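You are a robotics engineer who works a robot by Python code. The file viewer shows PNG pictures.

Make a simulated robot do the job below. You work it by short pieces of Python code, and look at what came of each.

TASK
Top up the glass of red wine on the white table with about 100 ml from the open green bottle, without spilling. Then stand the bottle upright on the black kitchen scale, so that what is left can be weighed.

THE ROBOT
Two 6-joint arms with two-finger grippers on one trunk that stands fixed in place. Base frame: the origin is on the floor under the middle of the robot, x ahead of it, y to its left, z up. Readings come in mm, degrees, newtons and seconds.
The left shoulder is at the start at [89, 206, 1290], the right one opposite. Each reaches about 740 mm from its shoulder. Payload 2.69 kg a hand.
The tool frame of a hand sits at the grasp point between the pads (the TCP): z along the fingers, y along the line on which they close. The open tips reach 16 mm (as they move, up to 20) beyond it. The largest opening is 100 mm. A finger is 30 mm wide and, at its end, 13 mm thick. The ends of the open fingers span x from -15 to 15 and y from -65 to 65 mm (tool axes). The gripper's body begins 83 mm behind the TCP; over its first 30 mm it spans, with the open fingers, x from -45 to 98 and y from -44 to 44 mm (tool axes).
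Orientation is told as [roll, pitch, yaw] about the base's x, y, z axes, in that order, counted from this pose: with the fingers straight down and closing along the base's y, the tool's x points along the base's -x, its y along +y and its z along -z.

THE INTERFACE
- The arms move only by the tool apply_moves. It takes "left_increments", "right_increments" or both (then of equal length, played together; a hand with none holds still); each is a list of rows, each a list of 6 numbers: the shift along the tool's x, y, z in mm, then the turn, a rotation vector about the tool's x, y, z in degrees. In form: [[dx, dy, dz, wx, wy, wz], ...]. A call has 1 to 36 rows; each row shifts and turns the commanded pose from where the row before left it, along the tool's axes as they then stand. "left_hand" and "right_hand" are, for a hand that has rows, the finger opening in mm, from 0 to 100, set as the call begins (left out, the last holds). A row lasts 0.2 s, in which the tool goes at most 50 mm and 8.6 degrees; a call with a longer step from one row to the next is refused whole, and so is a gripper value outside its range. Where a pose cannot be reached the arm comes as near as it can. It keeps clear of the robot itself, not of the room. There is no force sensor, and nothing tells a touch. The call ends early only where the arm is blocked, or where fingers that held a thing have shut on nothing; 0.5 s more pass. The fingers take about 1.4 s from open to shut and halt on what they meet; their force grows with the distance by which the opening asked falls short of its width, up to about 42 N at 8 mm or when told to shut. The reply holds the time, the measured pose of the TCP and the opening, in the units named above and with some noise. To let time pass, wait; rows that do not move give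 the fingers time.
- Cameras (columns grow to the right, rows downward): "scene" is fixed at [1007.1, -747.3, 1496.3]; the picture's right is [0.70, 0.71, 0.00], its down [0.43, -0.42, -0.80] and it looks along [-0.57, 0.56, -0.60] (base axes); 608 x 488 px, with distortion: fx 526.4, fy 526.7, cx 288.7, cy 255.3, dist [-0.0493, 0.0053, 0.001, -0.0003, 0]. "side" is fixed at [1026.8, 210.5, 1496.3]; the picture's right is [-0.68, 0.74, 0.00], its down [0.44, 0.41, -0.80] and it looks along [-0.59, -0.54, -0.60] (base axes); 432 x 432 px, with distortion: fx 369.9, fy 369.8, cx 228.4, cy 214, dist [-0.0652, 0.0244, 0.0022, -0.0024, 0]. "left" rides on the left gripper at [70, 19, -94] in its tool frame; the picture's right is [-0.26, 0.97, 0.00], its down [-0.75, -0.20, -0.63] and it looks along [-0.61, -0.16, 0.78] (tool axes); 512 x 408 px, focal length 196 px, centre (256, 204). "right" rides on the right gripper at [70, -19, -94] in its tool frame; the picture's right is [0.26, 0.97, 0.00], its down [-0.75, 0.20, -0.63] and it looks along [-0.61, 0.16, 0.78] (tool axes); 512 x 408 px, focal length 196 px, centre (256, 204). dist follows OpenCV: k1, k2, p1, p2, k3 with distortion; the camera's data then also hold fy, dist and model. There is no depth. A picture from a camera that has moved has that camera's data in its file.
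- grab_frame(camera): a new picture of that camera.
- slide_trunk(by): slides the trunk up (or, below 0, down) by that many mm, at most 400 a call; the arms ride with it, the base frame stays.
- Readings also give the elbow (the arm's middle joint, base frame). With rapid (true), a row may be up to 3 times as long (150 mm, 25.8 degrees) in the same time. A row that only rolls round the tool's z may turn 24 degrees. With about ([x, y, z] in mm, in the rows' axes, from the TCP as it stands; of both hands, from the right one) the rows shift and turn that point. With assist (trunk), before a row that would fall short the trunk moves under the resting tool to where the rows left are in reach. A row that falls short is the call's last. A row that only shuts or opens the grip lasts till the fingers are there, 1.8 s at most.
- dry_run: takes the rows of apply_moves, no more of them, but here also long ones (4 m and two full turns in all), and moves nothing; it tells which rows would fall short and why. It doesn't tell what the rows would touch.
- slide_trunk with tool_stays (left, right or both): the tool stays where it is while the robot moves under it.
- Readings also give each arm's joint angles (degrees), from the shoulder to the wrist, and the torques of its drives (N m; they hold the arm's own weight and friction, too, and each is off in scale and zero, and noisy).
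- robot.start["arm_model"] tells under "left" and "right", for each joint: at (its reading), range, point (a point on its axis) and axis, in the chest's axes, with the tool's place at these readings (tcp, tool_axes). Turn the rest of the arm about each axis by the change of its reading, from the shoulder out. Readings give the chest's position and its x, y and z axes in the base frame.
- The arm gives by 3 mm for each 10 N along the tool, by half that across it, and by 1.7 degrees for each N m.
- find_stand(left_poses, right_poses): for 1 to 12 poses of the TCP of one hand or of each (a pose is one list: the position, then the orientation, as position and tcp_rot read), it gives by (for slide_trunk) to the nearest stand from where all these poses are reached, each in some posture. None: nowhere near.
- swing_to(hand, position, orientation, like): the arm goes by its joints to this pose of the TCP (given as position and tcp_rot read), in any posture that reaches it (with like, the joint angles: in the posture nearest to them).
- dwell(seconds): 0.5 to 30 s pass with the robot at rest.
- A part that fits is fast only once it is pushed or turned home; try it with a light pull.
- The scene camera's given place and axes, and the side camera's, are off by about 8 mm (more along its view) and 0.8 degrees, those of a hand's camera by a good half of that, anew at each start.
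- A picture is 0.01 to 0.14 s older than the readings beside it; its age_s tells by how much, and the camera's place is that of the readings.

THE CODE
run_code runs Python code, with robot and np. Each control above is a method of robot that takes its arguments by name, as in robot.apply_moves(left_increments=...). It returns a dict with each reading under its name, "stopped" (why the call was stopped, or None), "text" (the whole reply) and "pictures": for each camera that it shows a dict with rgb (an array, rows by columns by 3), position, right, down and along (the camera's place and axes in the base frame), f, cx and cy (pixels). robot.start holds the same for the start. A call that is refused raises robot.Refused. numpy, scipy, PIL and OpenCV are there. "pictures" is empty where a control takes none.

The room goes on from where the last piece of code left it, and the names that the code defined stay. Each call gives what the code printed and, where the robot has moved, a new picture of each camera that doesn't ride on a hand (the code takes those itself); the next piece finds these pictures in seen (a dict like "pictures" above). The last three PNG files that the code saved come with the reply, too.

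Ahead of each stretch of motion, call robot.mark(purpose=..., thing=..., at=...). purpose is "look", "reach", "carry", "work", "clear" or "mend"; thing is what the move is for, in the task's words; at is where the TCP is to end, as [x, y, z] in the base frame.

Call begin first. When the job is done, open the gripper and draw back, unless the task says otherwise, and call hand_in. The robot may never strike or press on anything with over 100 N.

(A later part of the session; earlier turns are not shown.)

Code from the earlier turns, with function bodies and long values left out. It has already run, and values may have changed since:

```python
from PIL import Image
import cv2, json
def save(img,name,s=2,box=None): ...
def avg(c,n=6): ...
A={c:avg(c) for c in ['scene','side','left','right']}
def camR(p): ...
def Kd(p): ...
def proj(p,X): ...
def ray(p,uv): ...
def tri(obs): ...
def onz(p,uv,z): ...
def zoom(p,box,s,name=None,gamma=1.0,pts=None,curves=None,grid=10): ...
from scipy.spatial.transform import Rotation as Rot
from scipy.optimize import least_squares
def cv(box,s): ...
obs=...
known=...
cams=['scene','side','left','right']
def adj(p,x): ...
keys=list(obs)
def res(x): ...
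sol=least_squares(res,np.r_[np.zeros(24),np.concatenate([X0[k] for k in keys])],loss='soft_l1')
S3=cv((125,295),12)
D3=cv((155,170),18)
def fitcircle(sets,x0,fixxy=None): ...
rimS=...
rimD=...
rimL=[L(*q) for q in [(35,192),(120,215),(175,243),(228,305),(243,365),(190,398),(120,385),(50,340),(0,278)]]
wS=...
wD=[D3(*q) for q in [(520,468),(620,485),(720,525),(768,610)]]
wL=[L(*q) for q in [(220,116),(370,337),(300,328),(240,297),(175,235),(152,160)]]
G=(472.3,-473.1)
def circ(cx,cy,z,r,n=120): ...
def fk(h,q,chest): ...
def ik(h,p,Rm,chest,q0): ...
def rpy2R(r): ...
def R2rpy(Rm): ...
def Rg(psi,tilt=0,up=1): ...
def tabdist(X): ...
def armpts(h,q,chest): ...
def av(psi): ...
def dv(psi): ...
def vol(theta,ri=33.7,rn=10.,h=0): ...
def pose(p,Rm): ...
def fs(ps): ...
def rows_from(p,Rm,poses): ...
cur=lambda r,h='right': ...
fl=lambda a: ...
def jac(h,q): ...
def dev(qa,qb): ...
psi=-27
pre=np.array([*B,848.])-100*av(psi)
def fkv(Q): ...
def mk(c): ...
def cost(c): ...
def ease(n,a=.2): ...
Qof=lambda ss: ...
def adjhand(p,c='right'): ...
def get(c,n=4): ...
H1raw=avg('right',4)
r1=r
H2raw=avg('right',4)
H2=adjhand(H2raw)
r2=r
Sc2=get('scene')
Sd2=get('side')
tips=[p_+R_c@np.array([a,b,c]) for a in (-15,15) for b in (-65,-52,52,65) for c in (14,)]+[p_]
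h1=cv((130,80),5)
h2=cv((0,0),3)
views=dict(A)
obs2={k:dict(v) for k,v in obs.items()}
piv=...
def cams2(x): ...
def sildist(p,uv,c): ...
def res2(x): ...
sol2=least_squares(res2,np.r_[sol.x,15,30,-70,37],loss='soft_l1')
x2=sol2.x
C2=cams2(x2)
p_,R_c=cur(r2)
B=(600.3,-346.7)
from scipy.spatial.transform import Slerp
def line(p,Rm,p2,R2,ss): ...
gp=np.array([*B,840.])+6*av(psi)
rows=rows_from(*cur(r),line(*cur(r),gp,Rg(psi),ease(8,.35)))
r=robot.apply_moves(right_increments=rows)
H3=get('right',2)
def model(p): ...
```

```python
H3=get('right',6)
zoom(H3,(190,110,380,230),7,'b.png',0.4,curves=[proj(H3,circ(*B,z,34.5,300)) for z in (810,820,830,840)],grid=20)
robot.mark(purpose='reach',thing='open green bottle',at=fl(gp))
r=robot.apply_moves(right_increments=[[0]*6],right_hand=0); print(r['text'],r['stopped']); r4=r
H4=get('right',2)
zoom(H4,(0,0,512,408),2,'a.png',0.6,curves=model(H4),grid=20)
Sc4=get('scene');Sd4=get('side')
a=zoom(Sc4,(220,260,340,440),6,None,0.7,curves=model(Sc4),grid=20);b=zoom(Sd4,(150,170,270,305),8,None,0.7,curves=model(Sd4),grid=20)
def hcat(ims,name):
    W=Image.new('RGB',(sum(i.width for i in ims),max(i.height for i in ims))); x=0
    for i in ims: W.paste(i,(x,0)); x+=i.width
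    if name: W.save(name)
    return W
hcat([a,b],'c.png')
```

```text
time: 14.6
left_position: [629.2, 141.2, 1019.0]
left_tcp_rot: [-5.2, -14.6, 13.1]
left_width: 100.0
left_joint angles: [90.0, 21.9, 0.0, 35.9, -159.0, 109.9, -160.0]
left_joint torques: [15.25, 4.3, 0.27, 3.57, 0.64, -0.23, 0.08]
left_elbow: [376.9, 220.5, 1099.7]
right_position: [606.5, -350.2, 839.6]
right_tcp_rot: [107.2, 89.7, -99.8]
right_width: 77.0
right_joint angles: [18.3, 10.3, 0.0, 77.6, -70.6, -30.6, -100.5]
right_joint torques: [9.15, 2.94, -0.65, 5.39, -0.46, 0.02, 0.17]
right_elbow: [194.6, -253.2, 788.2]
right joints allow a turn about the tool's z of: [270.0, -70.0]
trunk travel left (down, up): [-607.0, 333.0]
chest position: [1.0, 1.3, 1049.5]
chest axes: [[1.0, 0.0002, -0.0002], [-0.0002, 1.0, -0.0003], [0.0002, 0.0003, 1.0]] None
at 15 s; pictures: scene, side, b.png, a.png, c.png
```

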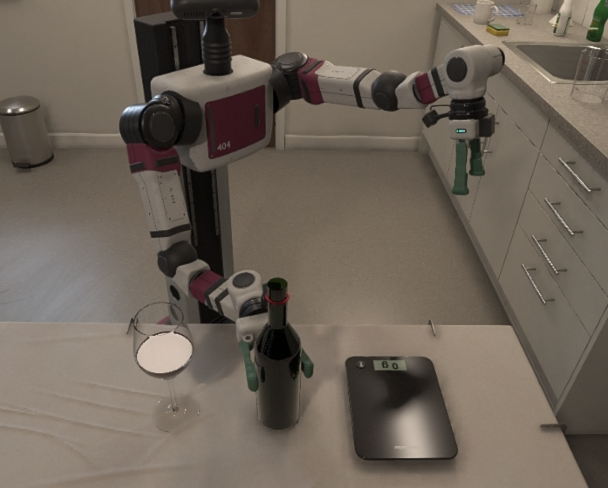

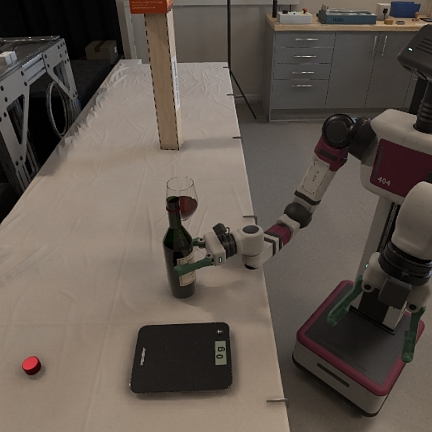

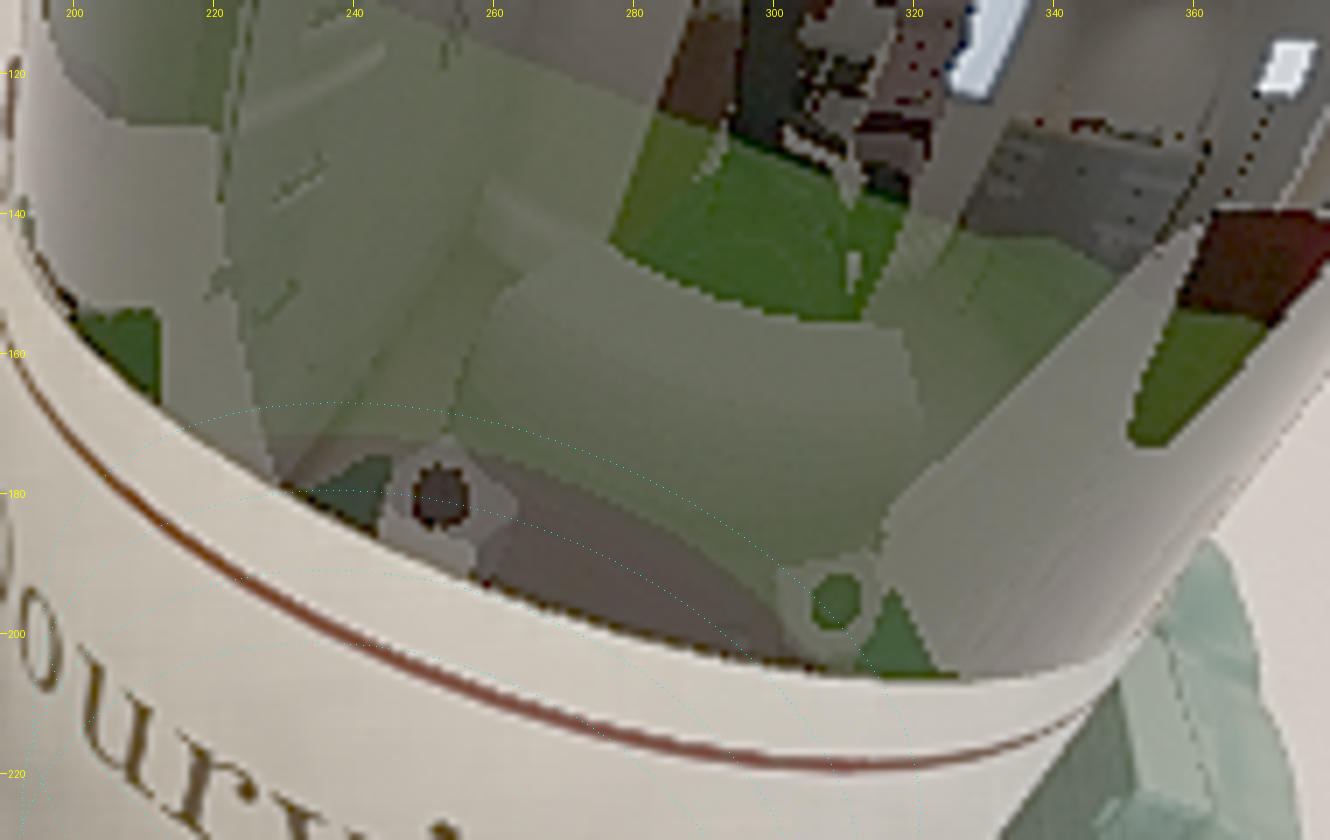

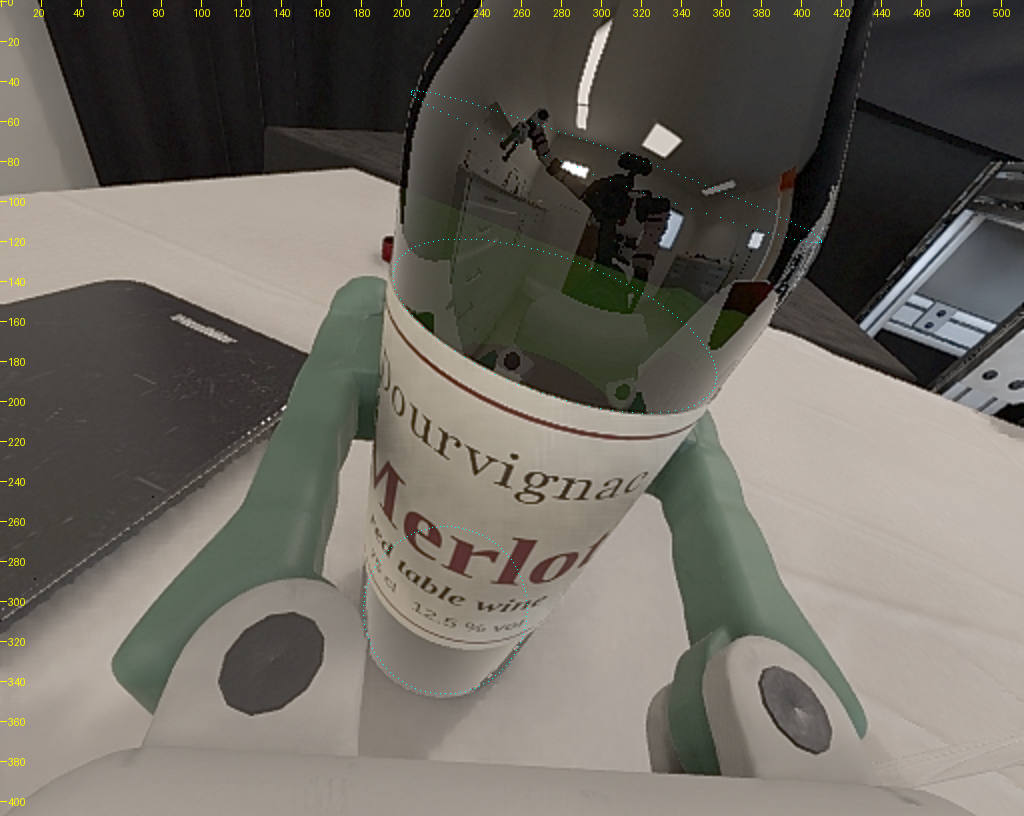

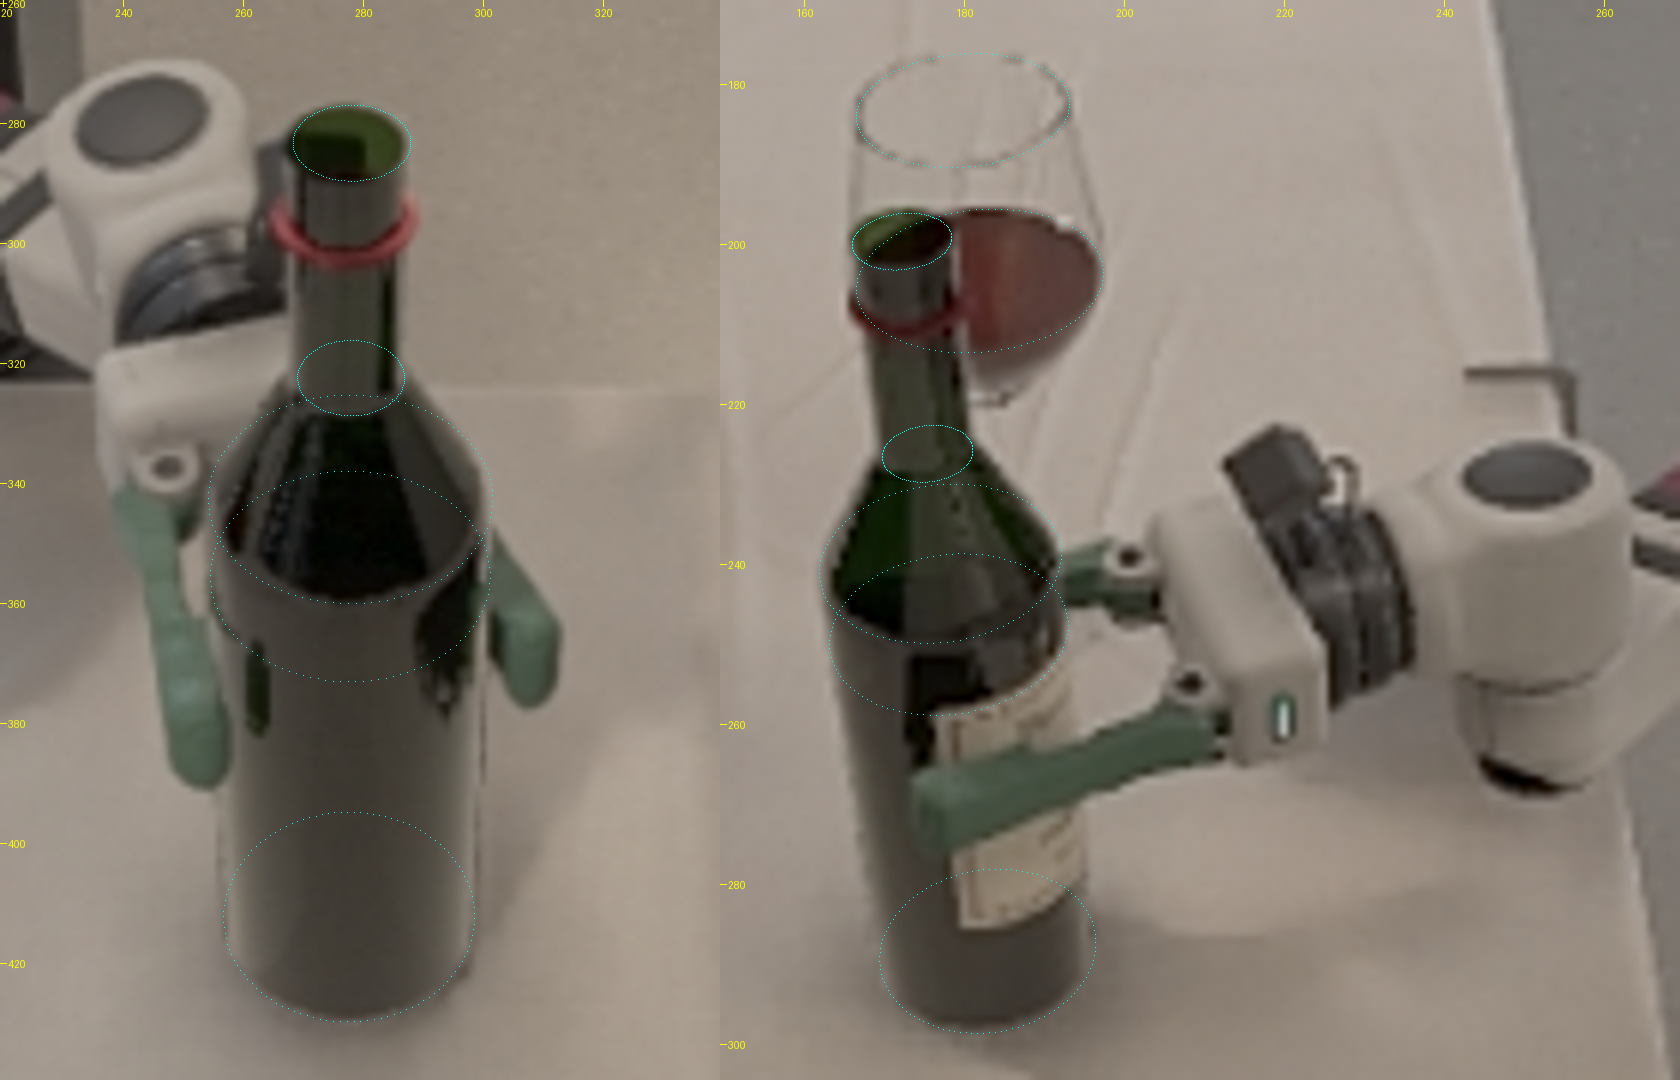

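```python
import time
from scipy.ndimage import map_coordinates
CS,CD=C2['scene'],C2['side']
fr=fitcircle([(CS,rimS),(CD,rimD),(C2['left'],rimL)],[472,-473,944,38]); print('rim',fr)
print('wine',fitcircle([(CS,wS),(CD,wD),(C2['left'],wL)],[472,-473,870,45]))
G=tuple(fr[0][:2]); RIMZ=fr[0][2]
zs=np.arange(850,950,8.)
def env(p,pts): return np.array([min(np.hypot(*(onz(p,uv,z)[:2]-G)) for uv in pts) for z in zs]).round(1)
print(zs)
print(env(CS,[S3(*q) for q in [(104,380),(102,450),(99,550),(99,650),(108,740),(135,810),(200,895)]]))
print(env(CS,[S3(*q) for q in [(705,280),(742,350),(778,430),(806,510),(826,600),(829,660),(816,740),(770,830)]]))
print(env(CD,[D3(*q) for q in [(700,250),(716,310),(735,380),(757,460),(773,540),(770,610),(745,680),(690,765)]]))
TH=np.linspace(0,2*np.pi,90,endpoint=False)
def onz_many(p,uv,z):
    K,d=Kd(p); n=cv2.undistortPoints(np.array(uv,float).reshape(-1,1,2),K,d).reshape(-1,2)
    v=np.c_[n,np.ones(len(n))]@camR(p); return v
def level(rgb,zg=875.,dbg=False):
    g=rgb[295:390,120:210].astype(float).mean(2); rg=44.
    for it in range(2):
        c=proj(CS,[[*G,zg]])[0]; e=proj(CS,np.c_[G[0]+rg*np.cos(TH),G[1]+rg*np.sin(TH),np.full(len(TH),zg)])
        nrm=(e-c)/np.linalg.norm(e-c,axis=1)[:,None]; ds=np.arange(-6,4.01,.25) if it==0 else np.arange(-2.5,2.51,.25)
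        U=e[:,None,:]+nrm[:,None,:]*ds[None,:,None]
        I=map_coordinates(g,[U[...,1]-295,U[...,0]-120],order=1,mode='nearest')
        gr=I[:,:-6]-I[:,6:]; k=gr.argmax(1); st=gr.max(1); ok=st>28
        uv=(e+nrm*ds[k+3][:,None])[ok]
        if ok.sum()<20: return (np.nan,np.nan,int(ok.sum()),np.nan)
        v=onz_many(CS,uv,0)
        def f(x):
            X=CS['position'][:2]+v[:,:2]*((x[0]-CS['position'][2])/v[:,2])[:,None]; return np.hypot(X[:,0]-G[0],X[:,1]-G[1])-x[1]
        s=least_squares(f,[zg,rg],loss='cauchy',f_scale=.8); zg,rg=s.x
    out=(round(zg,2),round(rg,2),int(ok.sum()),round(float(np.median(np.abs(s.fun))),2))
    return (out,uv) if dbg else out
t=time.time()
LV=[level(robot.grab_frame(camera='scene')['pictures']['scene']['rgb'],z) for z in (868,872,875,875,878,882)]; print(LV,time.time()-t)
t=time.time(); o,uv=level(Sc4['rgb'],875,True); print(o,time.time()-t)
zoom(Sc4,(125,295,205,390),11,'a.png',0.8,pts=uv,curves=[proj(CS,circ(*G,o[0]+16.5,o[1]))])
print(robot.grab_frame(camera='scene').keys())
```

```text
rim (array([ 473.7, -473.5,  947.8,   36.3]), np.float64(1.03))
wine (array([ 473.7, -473.7,  875.6,   43.9]), np.float64(0.81))
[850. 858. 866. 874. 882. 890. 898. 906. 914. 922. 930. 938. 946.]
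[40.4 41.1 43.  46.  47.2 46.6 45.6 44.1 42.9 41.3 39.8 38.2 37.6]
[36.2 39.1 43.  45.5 46.  45.6 45.  43.4 42.2 40.2 38.1 36.5 37. ]
[31.  35.  40.6 43.7 46.  46.2 45.4 44.6 42.7 42.2 40.  39.  38.3]
[(np.float64(874.72), np.float64(42.55), 90, 0.4), (np.float64(874.74), np.float64(42.58), 90, 0.43), (np.float64(874.76), np.float64(42.56), 90, 0.42), (np.float64(874.77), np.float64(42.55), 90, 0.42), (np.float64(874.75), np.float64(42.57), 90, 0.4), (np.float64(874.77), np.float64(42.55), 90, 0.4)] 2.1178195476531982
(np.float64(874.74), np.float64(42.56), 90, 0.37) 0.004019975662231445
dict_keys(['stopped', 'text', 'taken', 'pictures'])
at 15 s; pictures: a.png
```

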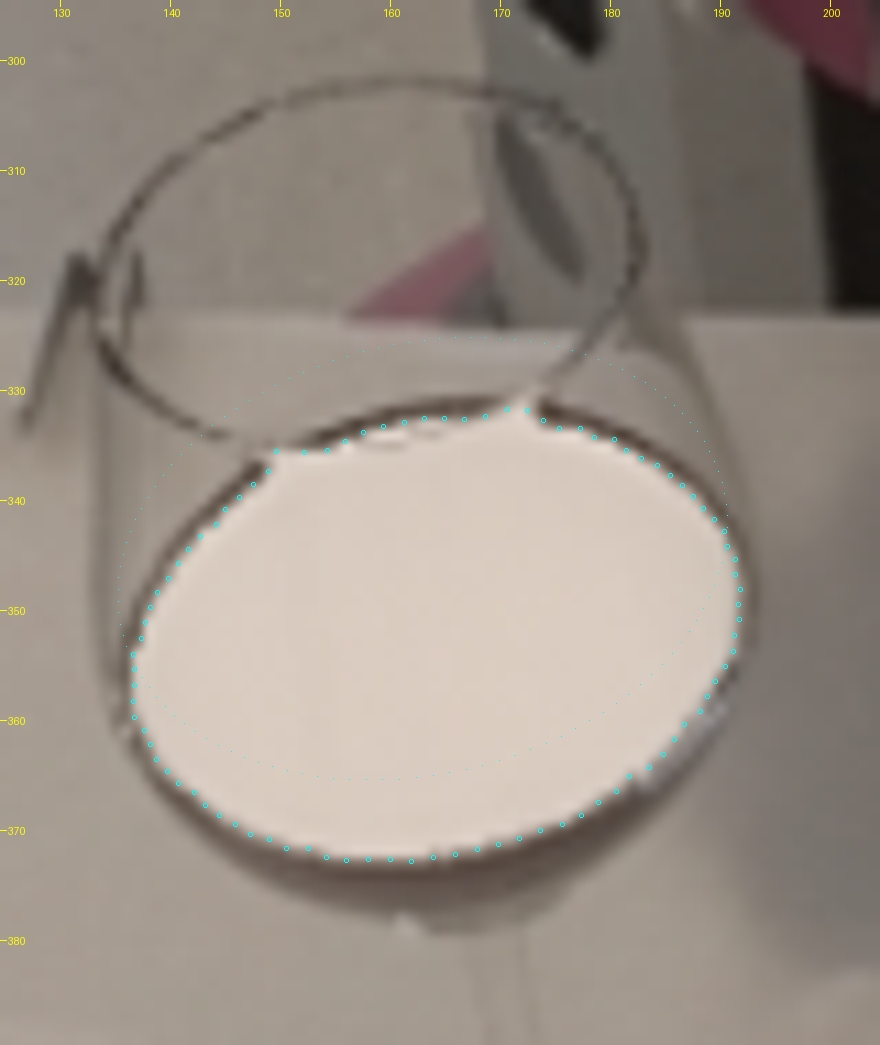

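```python
Z0=874.75; AREA=np.pi*44.9**2/1000
p4,R4=cur(r4)
MOUTH=R4.T@(np.array([599.6,-347.7,1017.3])-p4); print(MOUTH)
LIP=MOUTH+[0,12,0]
def pourpose(th,off=-10,h=20,lat=0):
    Rm=Rg(psi,th); lip=np.array([*G,RIMZ+h])+off*dv(psi)+lat*av(psi); return lip-Rm@LIP,Rm
pe,Re=pourpose(76,-10,42); print(pe)
n=22; t=np.arange(1,n+1)/n
sm=lambda u:(lambda v:v*v*(3-2*v))(np.clip(u,0,1))
cmd=(gp,Rg(psi))
path=[(np.r_[gp[:2]+(pe-gp)[:2]*sm((u-.1)/.8),gp[2]+(pe-gp)[2]*sm(u/.7)],Rg(psi,76*sm((u-.14)/.86))) for u in t]
rows=rows_from(*cmd,path); print(np.round([[np.linalg.norm(a[:3]),np.linalg.norm(a[3:])] for a in rows],1).max(0))
d=robot.dry_run(right_increments=rows_from(*cmd,path+[pourpose(86),pourpose(95)])); print(d['text'])
if d['text'].startswith('every'):
    robot.mark(purpose='carry',thing='open green bottle to the glass of red wine',at=fl(pe))
    r=robot.apply_moves(right_increments=rows); print(r['text'],r['stopped']); r5=r; cmd=path[-1]
    def bmodel(p,rr):
        p_,Rm=cur(rr); tt=np.linspace(0,2*np.pi,100)
        return [proj(p,p_+(np.c_[np.full(100,MOUTH[0]-dd),MOUTH[1]+ra*np.cos(tt),MOUTH[2]+ra*np.sin(tt)])@Rm.T) for dd,ra in ((0,13.9),(77,13.4),(119.3,36.8),(148.6,37),(295.3,36.8))]+[proj(p,circ(*G,RIMZ,36.3))]
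    Sc5=get('scene',2);Sd5=get('side',2);H5=get('right',1)
    print(level(Sc5['rgb']))
    zoom(Sc5,(110,210,380,400),5,'a.png',0.7,curves=bmodel(Sc5,r),grid=20)
    zoom(Sd5,(140,140,300,300),7,'b.png',0.7,curves=bmodel(Sd5,r),grid=20)
    zoom(H5,(0,0,512,408),2,'c.png',0.6,curves=bmodel(H5,r)[:-1],grid=20)
```

```text
[177.70431368   1.7938554   -7.00778017]
[ 564.27851143 -311.16562404  960.19355452]
[12.4  6. ]
every row is in reach
time: 19.9
left_position: [630.7, 140.2, 1016.3]
left_tcp_rot: [-5.1, -14.5, 13.1]
left_width: 100.0
left_joint angles: [89.9, 22.0, 0.0, 35.9, -159.0, 109.9, -160.0]
left_joint torques: [15.6, 4.21, 0.35, 3.54, 0.72, -0.15, 0.13]
left_elbow: [376.7, 222.5, 1101.7]
right_position: [564.0, -312.0, 959.7]
right_tcp_rot: [-89.8, 14.4, 62.9]
right_width: 77.0
right_joint angles: [23.0, -0.5, 0.0, 109.8, -45.0, -52.1, -71.9]
right_joint torques: [13.68, 2.27, -0.58, 7.54, -1.92, 2.29, 0.2]
right_elbow: [211.8, -200.2, 792.9]
right joints allow a turn about the tool's z of: [240.0, -100.0]
trunk travel left (down, up): [-607.0, 333.0]
chest position: [1.8, -1.1, 1049.0]
chest axes: [[1.0, 0.0, -0.0016], [0.0, 1.0, 0.0007], [0.0016, -0.0007, 1.0]] None
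(np.float64(874.76), np.float64(42.55), 90, 0.42)
at 20 s; pictures: scene, side, a.png, b.png, c.png
```

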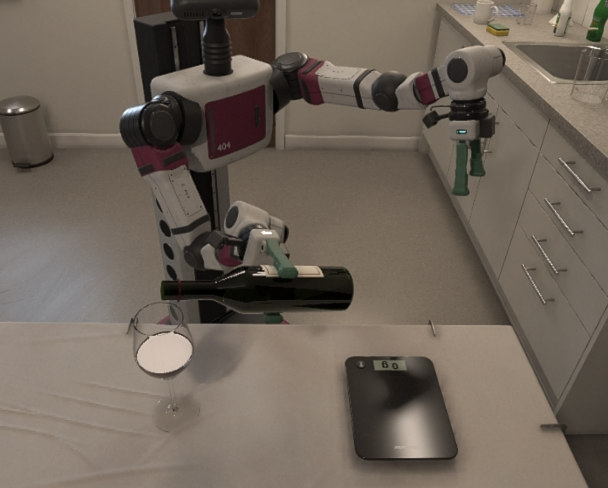

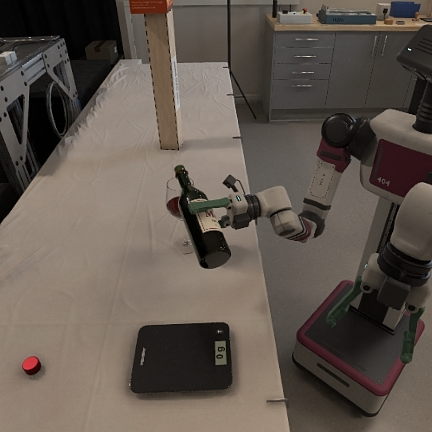

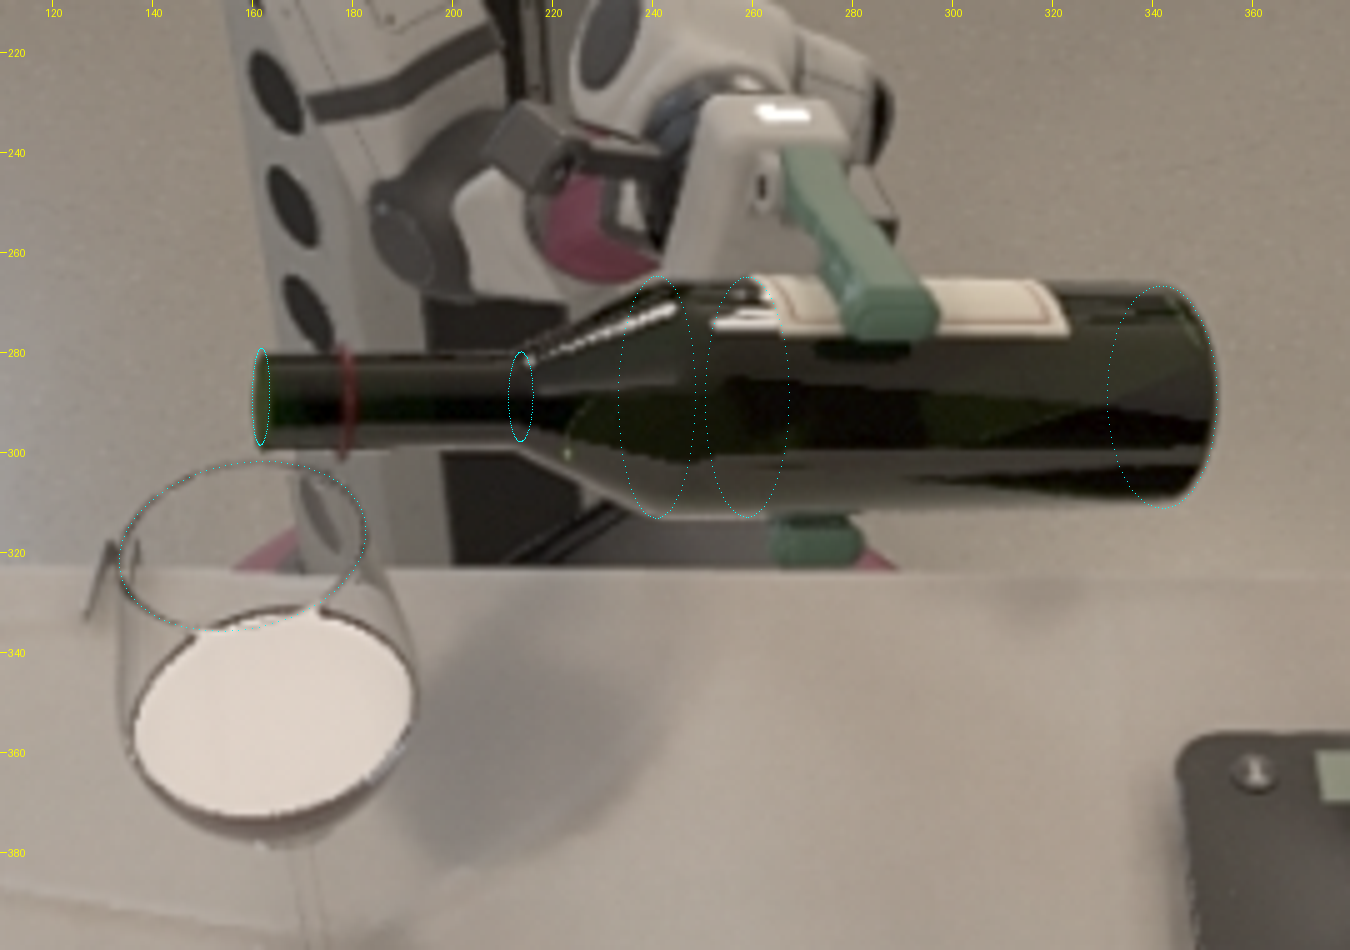

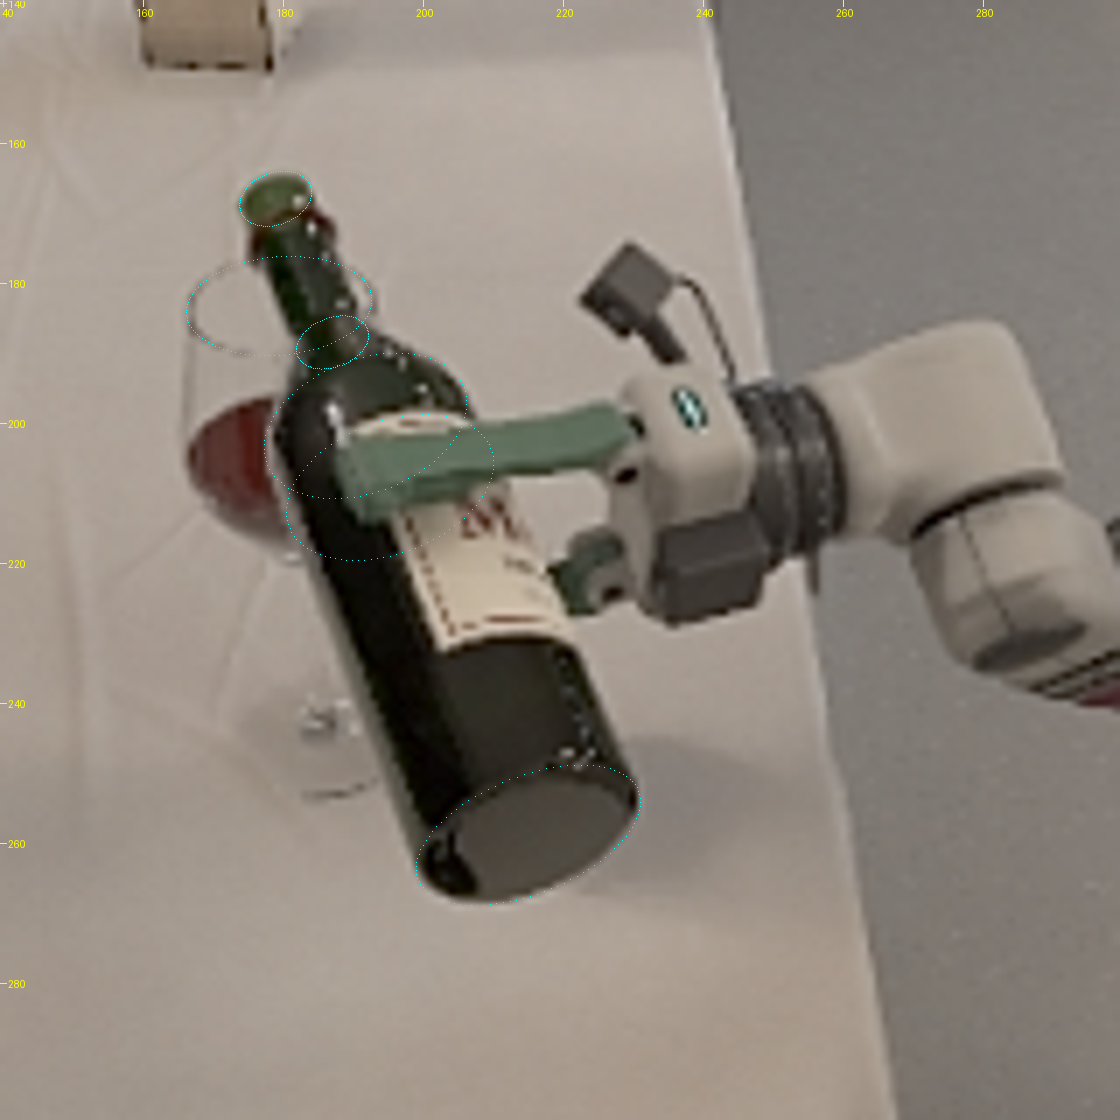

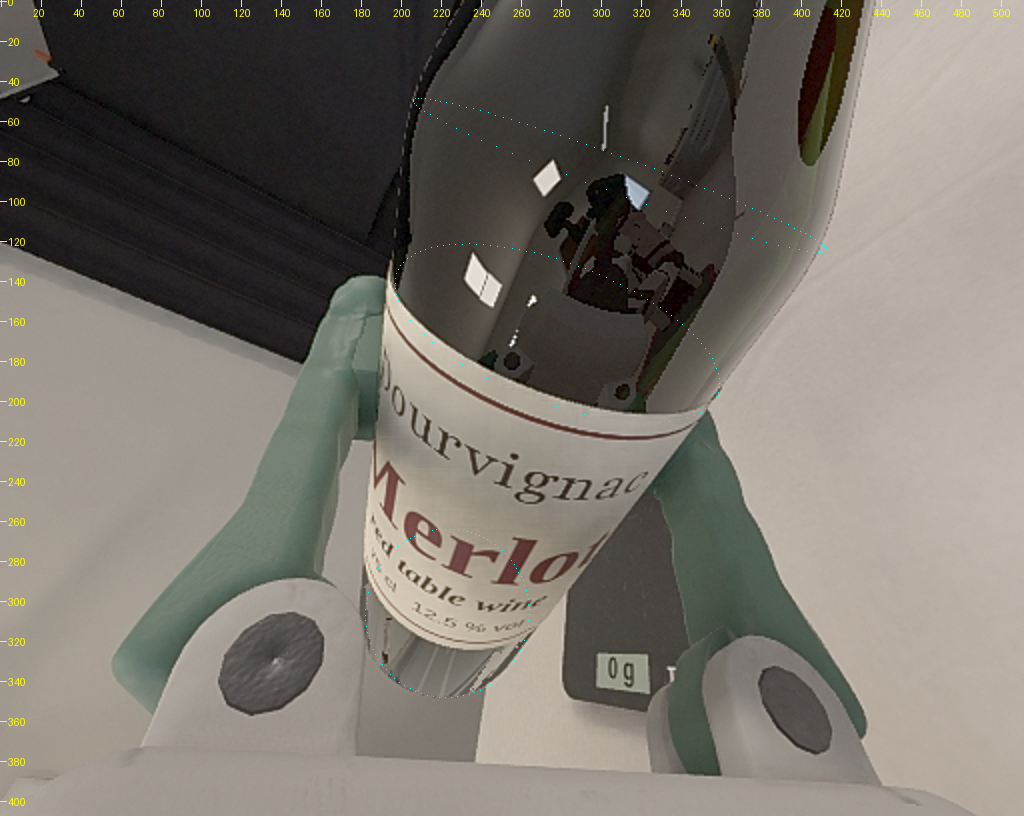

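```python
def go(path,**kw):
    global cmd,r
    r=robot.apply_moves(right_increments=rows_from(*cmd,path),**kw); cmd=path[-1]; return r
hof=lambda th:float(np.interp(th,[76,84],[42,19]))
pp=lambda th:pourpose(th,float(np.interp(th,[76,84],[-10,-13])),hof(th))
robot.mark(purpose='work',thing='pour about 100 ml into the glass of red wine',at=fl(pp(88)[0]))
th=86.5; frames=[]; log=[]; zg=Z0; V=0; Vp=None; bad=0; dV=0; why='count'
try:
    go([pp(a) for a in (77,79,81.2,83.1,84.6,85.6,86.2,86.5)]); log.append(('move',th,r['time'],r['right_tcp_rot'][1]))
    for it in range(60):
        if r['stopped']: why='stopped'; break
        rgb=robot.grab_frame(camera='scene')['pictures']['scene']['rgb']; frames.append(rgb)
        o=level(rgb,zg+max(0,dV)/AREA*(1 if Vp is not None else 2.5))
        if not(o[2]>=30 and o[3]<1.3 and 40.5<o[1]<46.5):
            bad+=1; log.append(('bad',o)); V+=dV
            if bad>=3 or V+2.4*dV>=100: why='gauge'; break
            Vp=None; continue
        bad=0; zg=o[0]; V=(zg-Z0)*AREA; fresh=Vp is not None
        if fresh: dV=V-Vp
        Vp=V; log.append((len(frames)-1,th,round(V,1),round(dV,1),fl(o)))
        if V+2.4*max(dV,0)>=100: why='done'; break
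        if fresh and th<91.5 and ((dV<5.5 and V<62) or (dV<2 and V<88)):
            st=1.2 if (dV<3.5 and V<45) else .7
            if V>=62: st=.5
            go([pp(th+st*.5),pp(th+st)]); th+=st; Vp=None; log.append(('move',th,r['time'],r['right_tcp_rot'][1]))
finally:
    go([pp(th+(77-th)*s) for s in (.25,.55,.8,.94,1)])
print(why,r['text'],r['stopped'])
for l in log: print(l)
for i in range(3):
    rgb=robot.grab_frame(camera='scene')['pictures']['scene']['rgb']; frames.append(rgb); o=level(rgb,zg+2); print(o,(o[0]-Z0)*AREA)
sel=frames if len(frames)<=18 else [frames[int(i)] for i in np.linspace(0,len(frames)-1,18)]
T=[np.array(Image.fromarray(f[280:390,120:210]).resize((270,330),Image.BICUBIC)) for f in sel]
while len(T)%6: T.append(T[0]*0)
Image.fromarray(np.vstack([np.hstack(T[i:i+6]) for i in range(0,len(T),6)])).save('a.png')
```

```text
gauge time: 25.5
left_position: [630.7, 140.1, 1016.3]
left_tcp_rot: [-5.1, -14.5, 13.1]
left_width: 100.0
left_joint angles: [89.9, 22.0, 0.0, 35.9, -159.0, 109.9, -160.0]
left_joint torques: [15.26, 3.97, 0.35, 3.82, 0.7, -0.2, 0.1]
left_elbow: [376.7, 222.5, 1101.7]
right_position: [565.7, -312.4, 959.8]
right_tcp_rot: [-89.7, 13.1, 63.1]
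right_width: 77.0
right_joint angles: [23.1, -0.3, 0.0, 109.8, -44.6, -52.2, -70.8]
right_joint torques: [13.99, 2.83, -0.84, 7.61, -1.82, 2.16, 0.15]
right_elbow: [211.8, -199.3, 793.2]
right joints allow a turn about the tool's z of: [240.0, -100.0]
trunk travel left (down, up): [-607.0, 333.0]
chest position: [1.8, -1.2, 1049.0]
chest axes: [[1.0, 0.0, -0.0016], [0.0, 1.0, 0.0008], [0.0016, -0.0008, 1.0]] None
('move', 86.5, 21.9, 3.8)
('bad', (np.float64(875.97), np.float64(39.76), 90, 0.58))
('bad', (np.float64(876.97), np.float64(40.24), 90, 0.43))
('bad', (np.float64(877.34), np.float64(40.29), 83, 0.37))
(np.float64(877.86), np.float64(40.14), 90, 0.42) 19.69712965930275
(np.float64(877.82), np.float64(40.15), 90, 0.42) 19.44379037108044
(np.float64(877.82), np.float64(40.16), 90, 0.42) 19.44379037108044
at 27 s; pictures: scene, side, a.png
```

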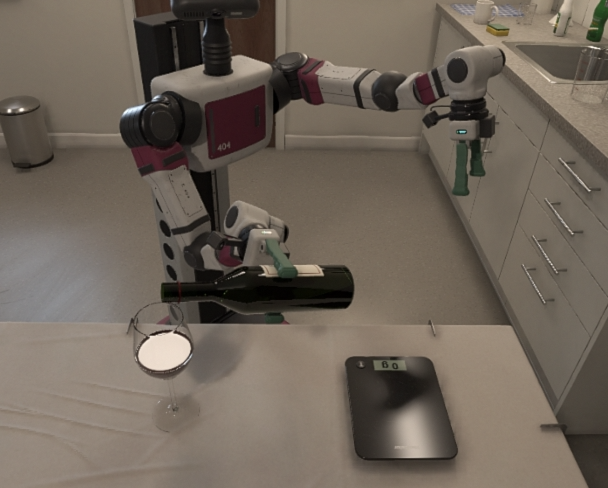

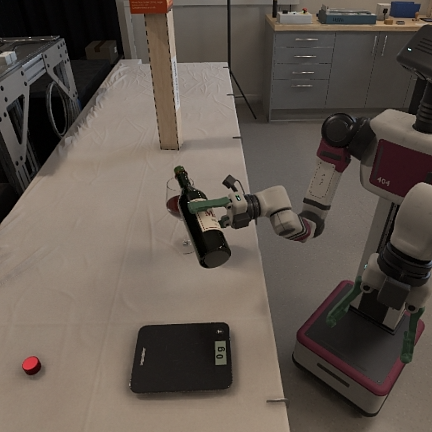

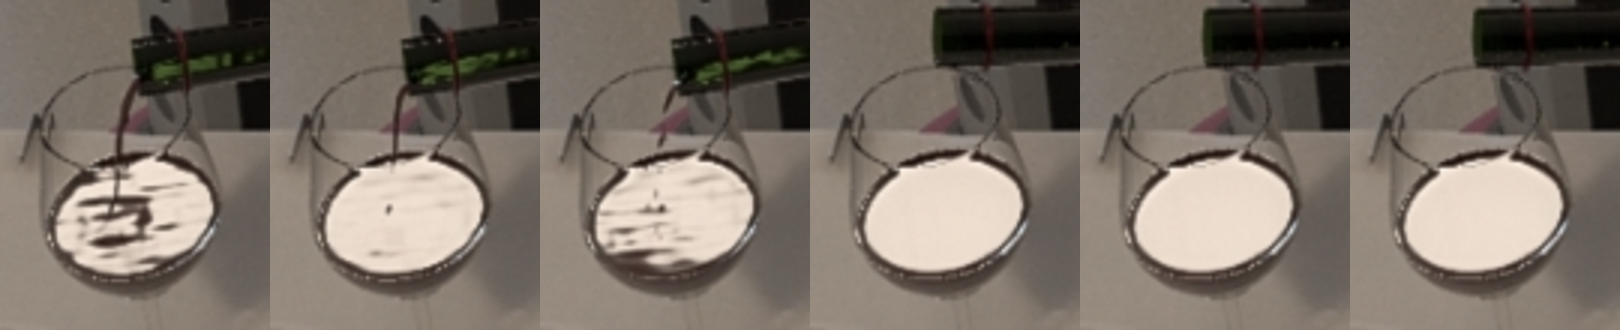

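```python
Sc6=get('scene',6);Sd6=get('side',6)
o,uv=level(Sc6['rgb'],878,True); print(o)
hcat([zoom(Sc5,(125,295,205,390),10,None,0.8),zoom(Sc6,(125,295,205,390),10,None,0.8,pts=uv,curves=[proj(CS,circ(*G,o[0]+.8,44.4))])],'a.png')
hcat([zoom(s,(160,185,190,225),22,None,0.8,curves=[proj(CD,circ(*G,z,44.4))],grid=5) for s,z in((Sd5,875.6),(Sd6,878.7))],'b.png')
hcat([zoom({'rgb':f},(125,285,205,440),6,None,0.8) for f in frames[:4]],'c.png')
```

```text
(np.float64(877.88), np.float64(40.13), 90, 0.43)
at 27 s; pictures: a.png, b.png, c.png
```

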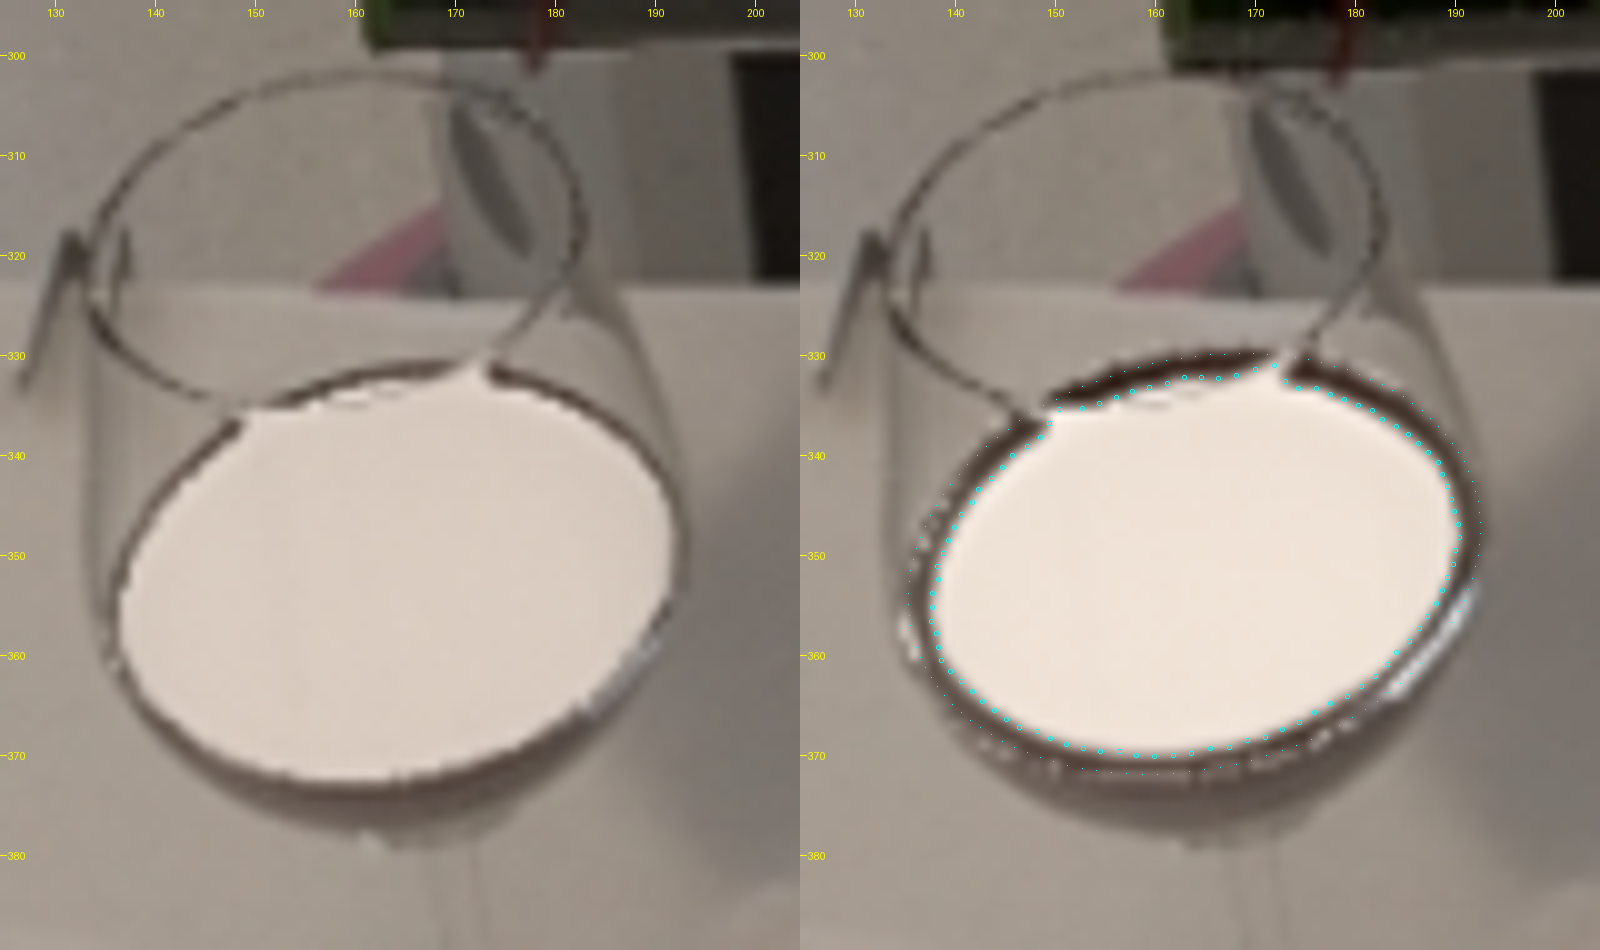

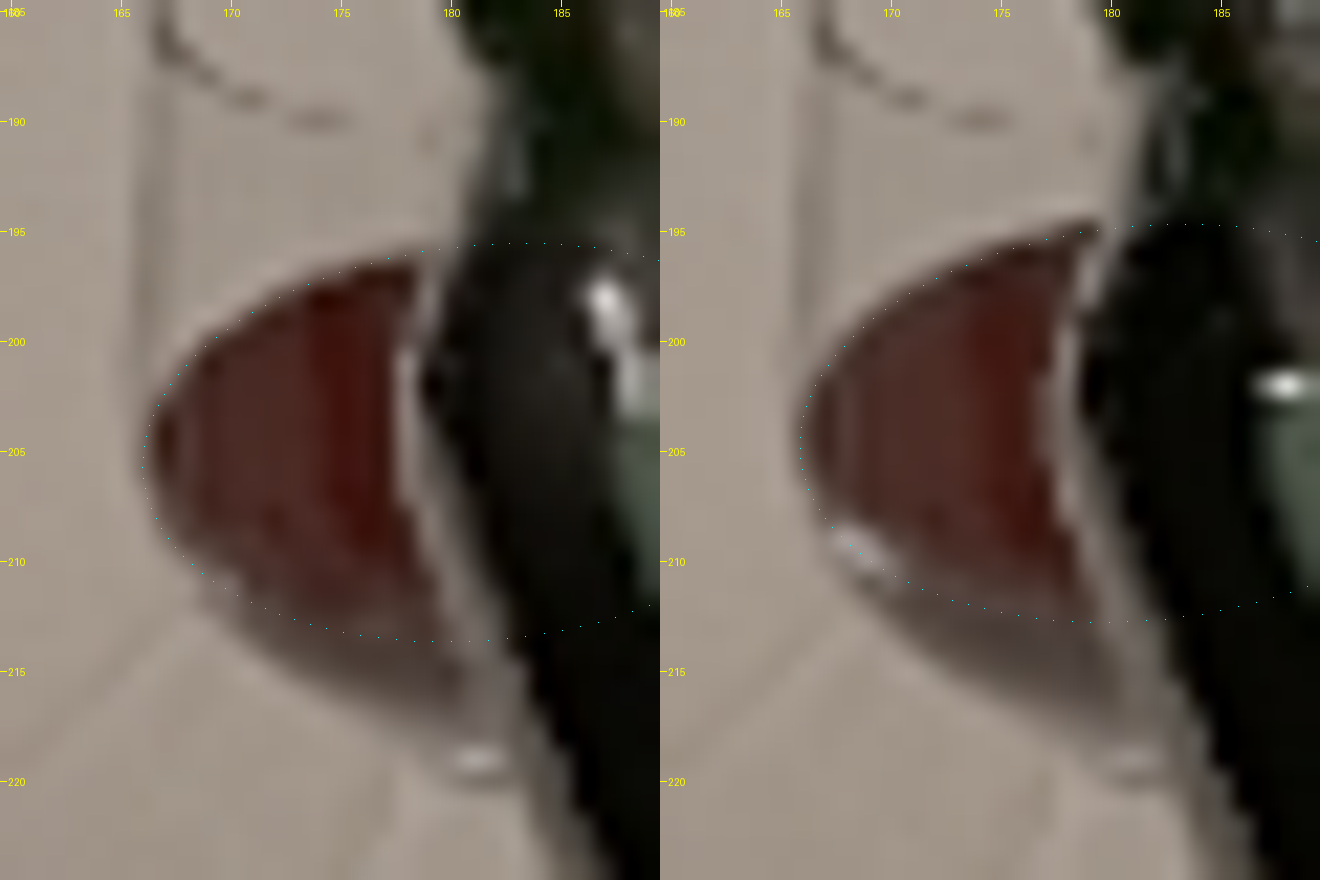

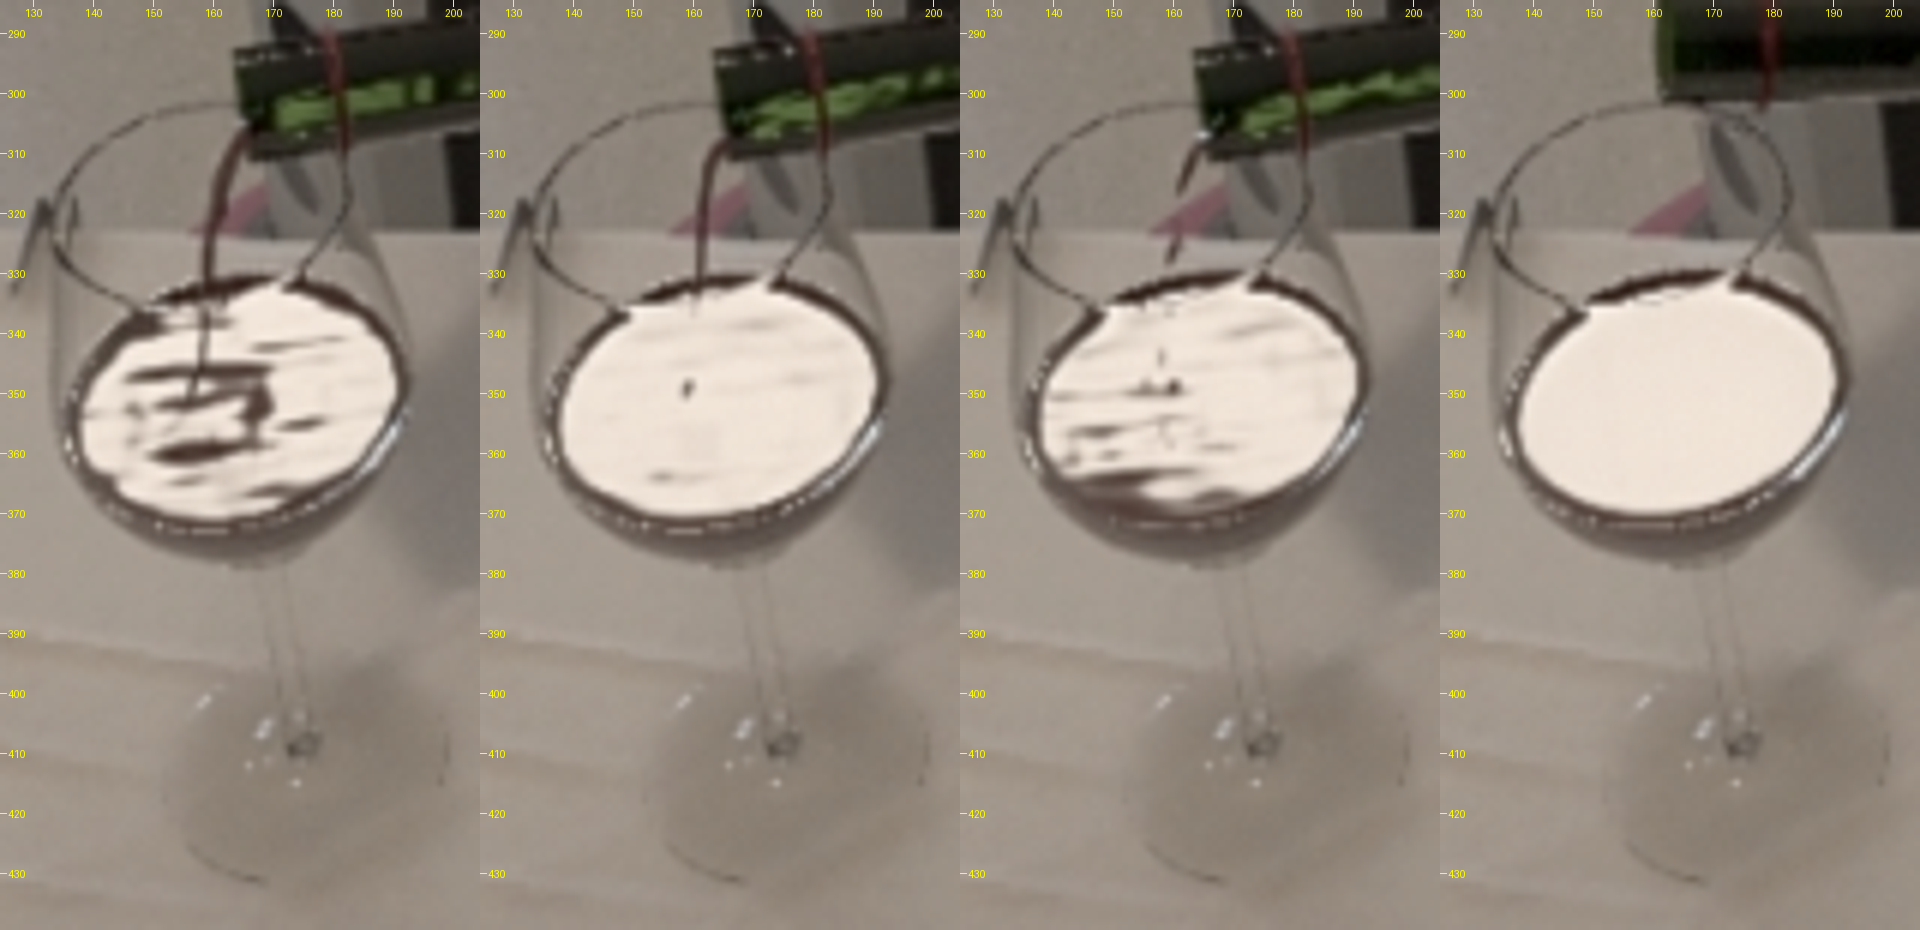

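```python
bg=Sc5['f32'].mean(2).copy()
e=proj(CS,circ(*G,875.6,44.4,720)); c0=proj(CS,[[*G,875.6]])[0]
COLS=[139,140,141,142,143,144,145,146,147,148,149,150,175,176,177,178,179,180,181,182,183,184,185,186]
def topv(z,rr=44.8):
    e=proj(CS,circ(*G,z,rr,1440)); i0,i1=e[:,0].argmin(),e[:,0].argmax()
    up=e[e[:,1]<np.interp(e[:,0],[e[i0,0],e[i1,0]],[e[i0,1],e[i1,1]])]; up=up[np.argsort(up[:,0])]
    return np.interp(COLS,up[:,0],up[:,1])
ZT=np.arange(868,906,1.); VT=np.array([topv(z) for z in ZT]); v0=topv(875.6)
for u,v in zip(COLS,v0):
    k=int(np.floor(v-1)); bg[k+1:k+12,u]=np.percentile(bg[k-5:k+1,u],70)
def level2(rgb):
    g=rgb.astype(float).mean(2); g*=np.median(bg[335:380,100:128])/np.median(g[335:380,100:128]); zz=[]
    for j,u in enumerate(COLS):
        a=int(VT[-1,j]); b=int(v0[j])+4; q=g[a:b,u]/bg[a:b,u]; k=np.nonzero(q<.72)[0]
        if len(k) and k[0]>0:
            k=k[0]; v=a+k-1+(q[k-1]-.72)/(q[k-1]-q[k]); zz.append(np.interp(-v,-VT[:,j],ZT))
    if len(zz)<6: return np.nan,len(zz),np.nan
    m=np.median(zz); return round(float(m),2),len(zz),round(float(np.median(np.abs(np.array(zz)-m))),2)
for f in [Sc5['rgb']]+frames+[Sc6['rgb']]: print(level2(f),fl(level(f,877)))
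frames1=list(frames)
```

```text
(875.6, 22, 0.47) [874.73, 42.57, 90.0, 0.39]
(877.42, 24, 0.54) [875.97, 39.75, 90.0, 0.59]
(877.29, 23, 0.87) [876.97, 40.23, 90.0, 0.45]
(878.08, 22, 0.83) [877.34, 40.28, 83.0, 0.41]
(878.47, 23, 0.78) [877.86, 40.15, 90.0, 0.41]
(878.5, 23, 0.74) [877.84, 40.15, 90.0, 0.41]
(878.52, 23, 0.81) [877.84, 40.14, 90.0, 0.41]
(878.49, 23, 0.76) [877.84, 40.14, 90.0, 0.39]
at 27 s; pictures: none, as the robot has not moved
```

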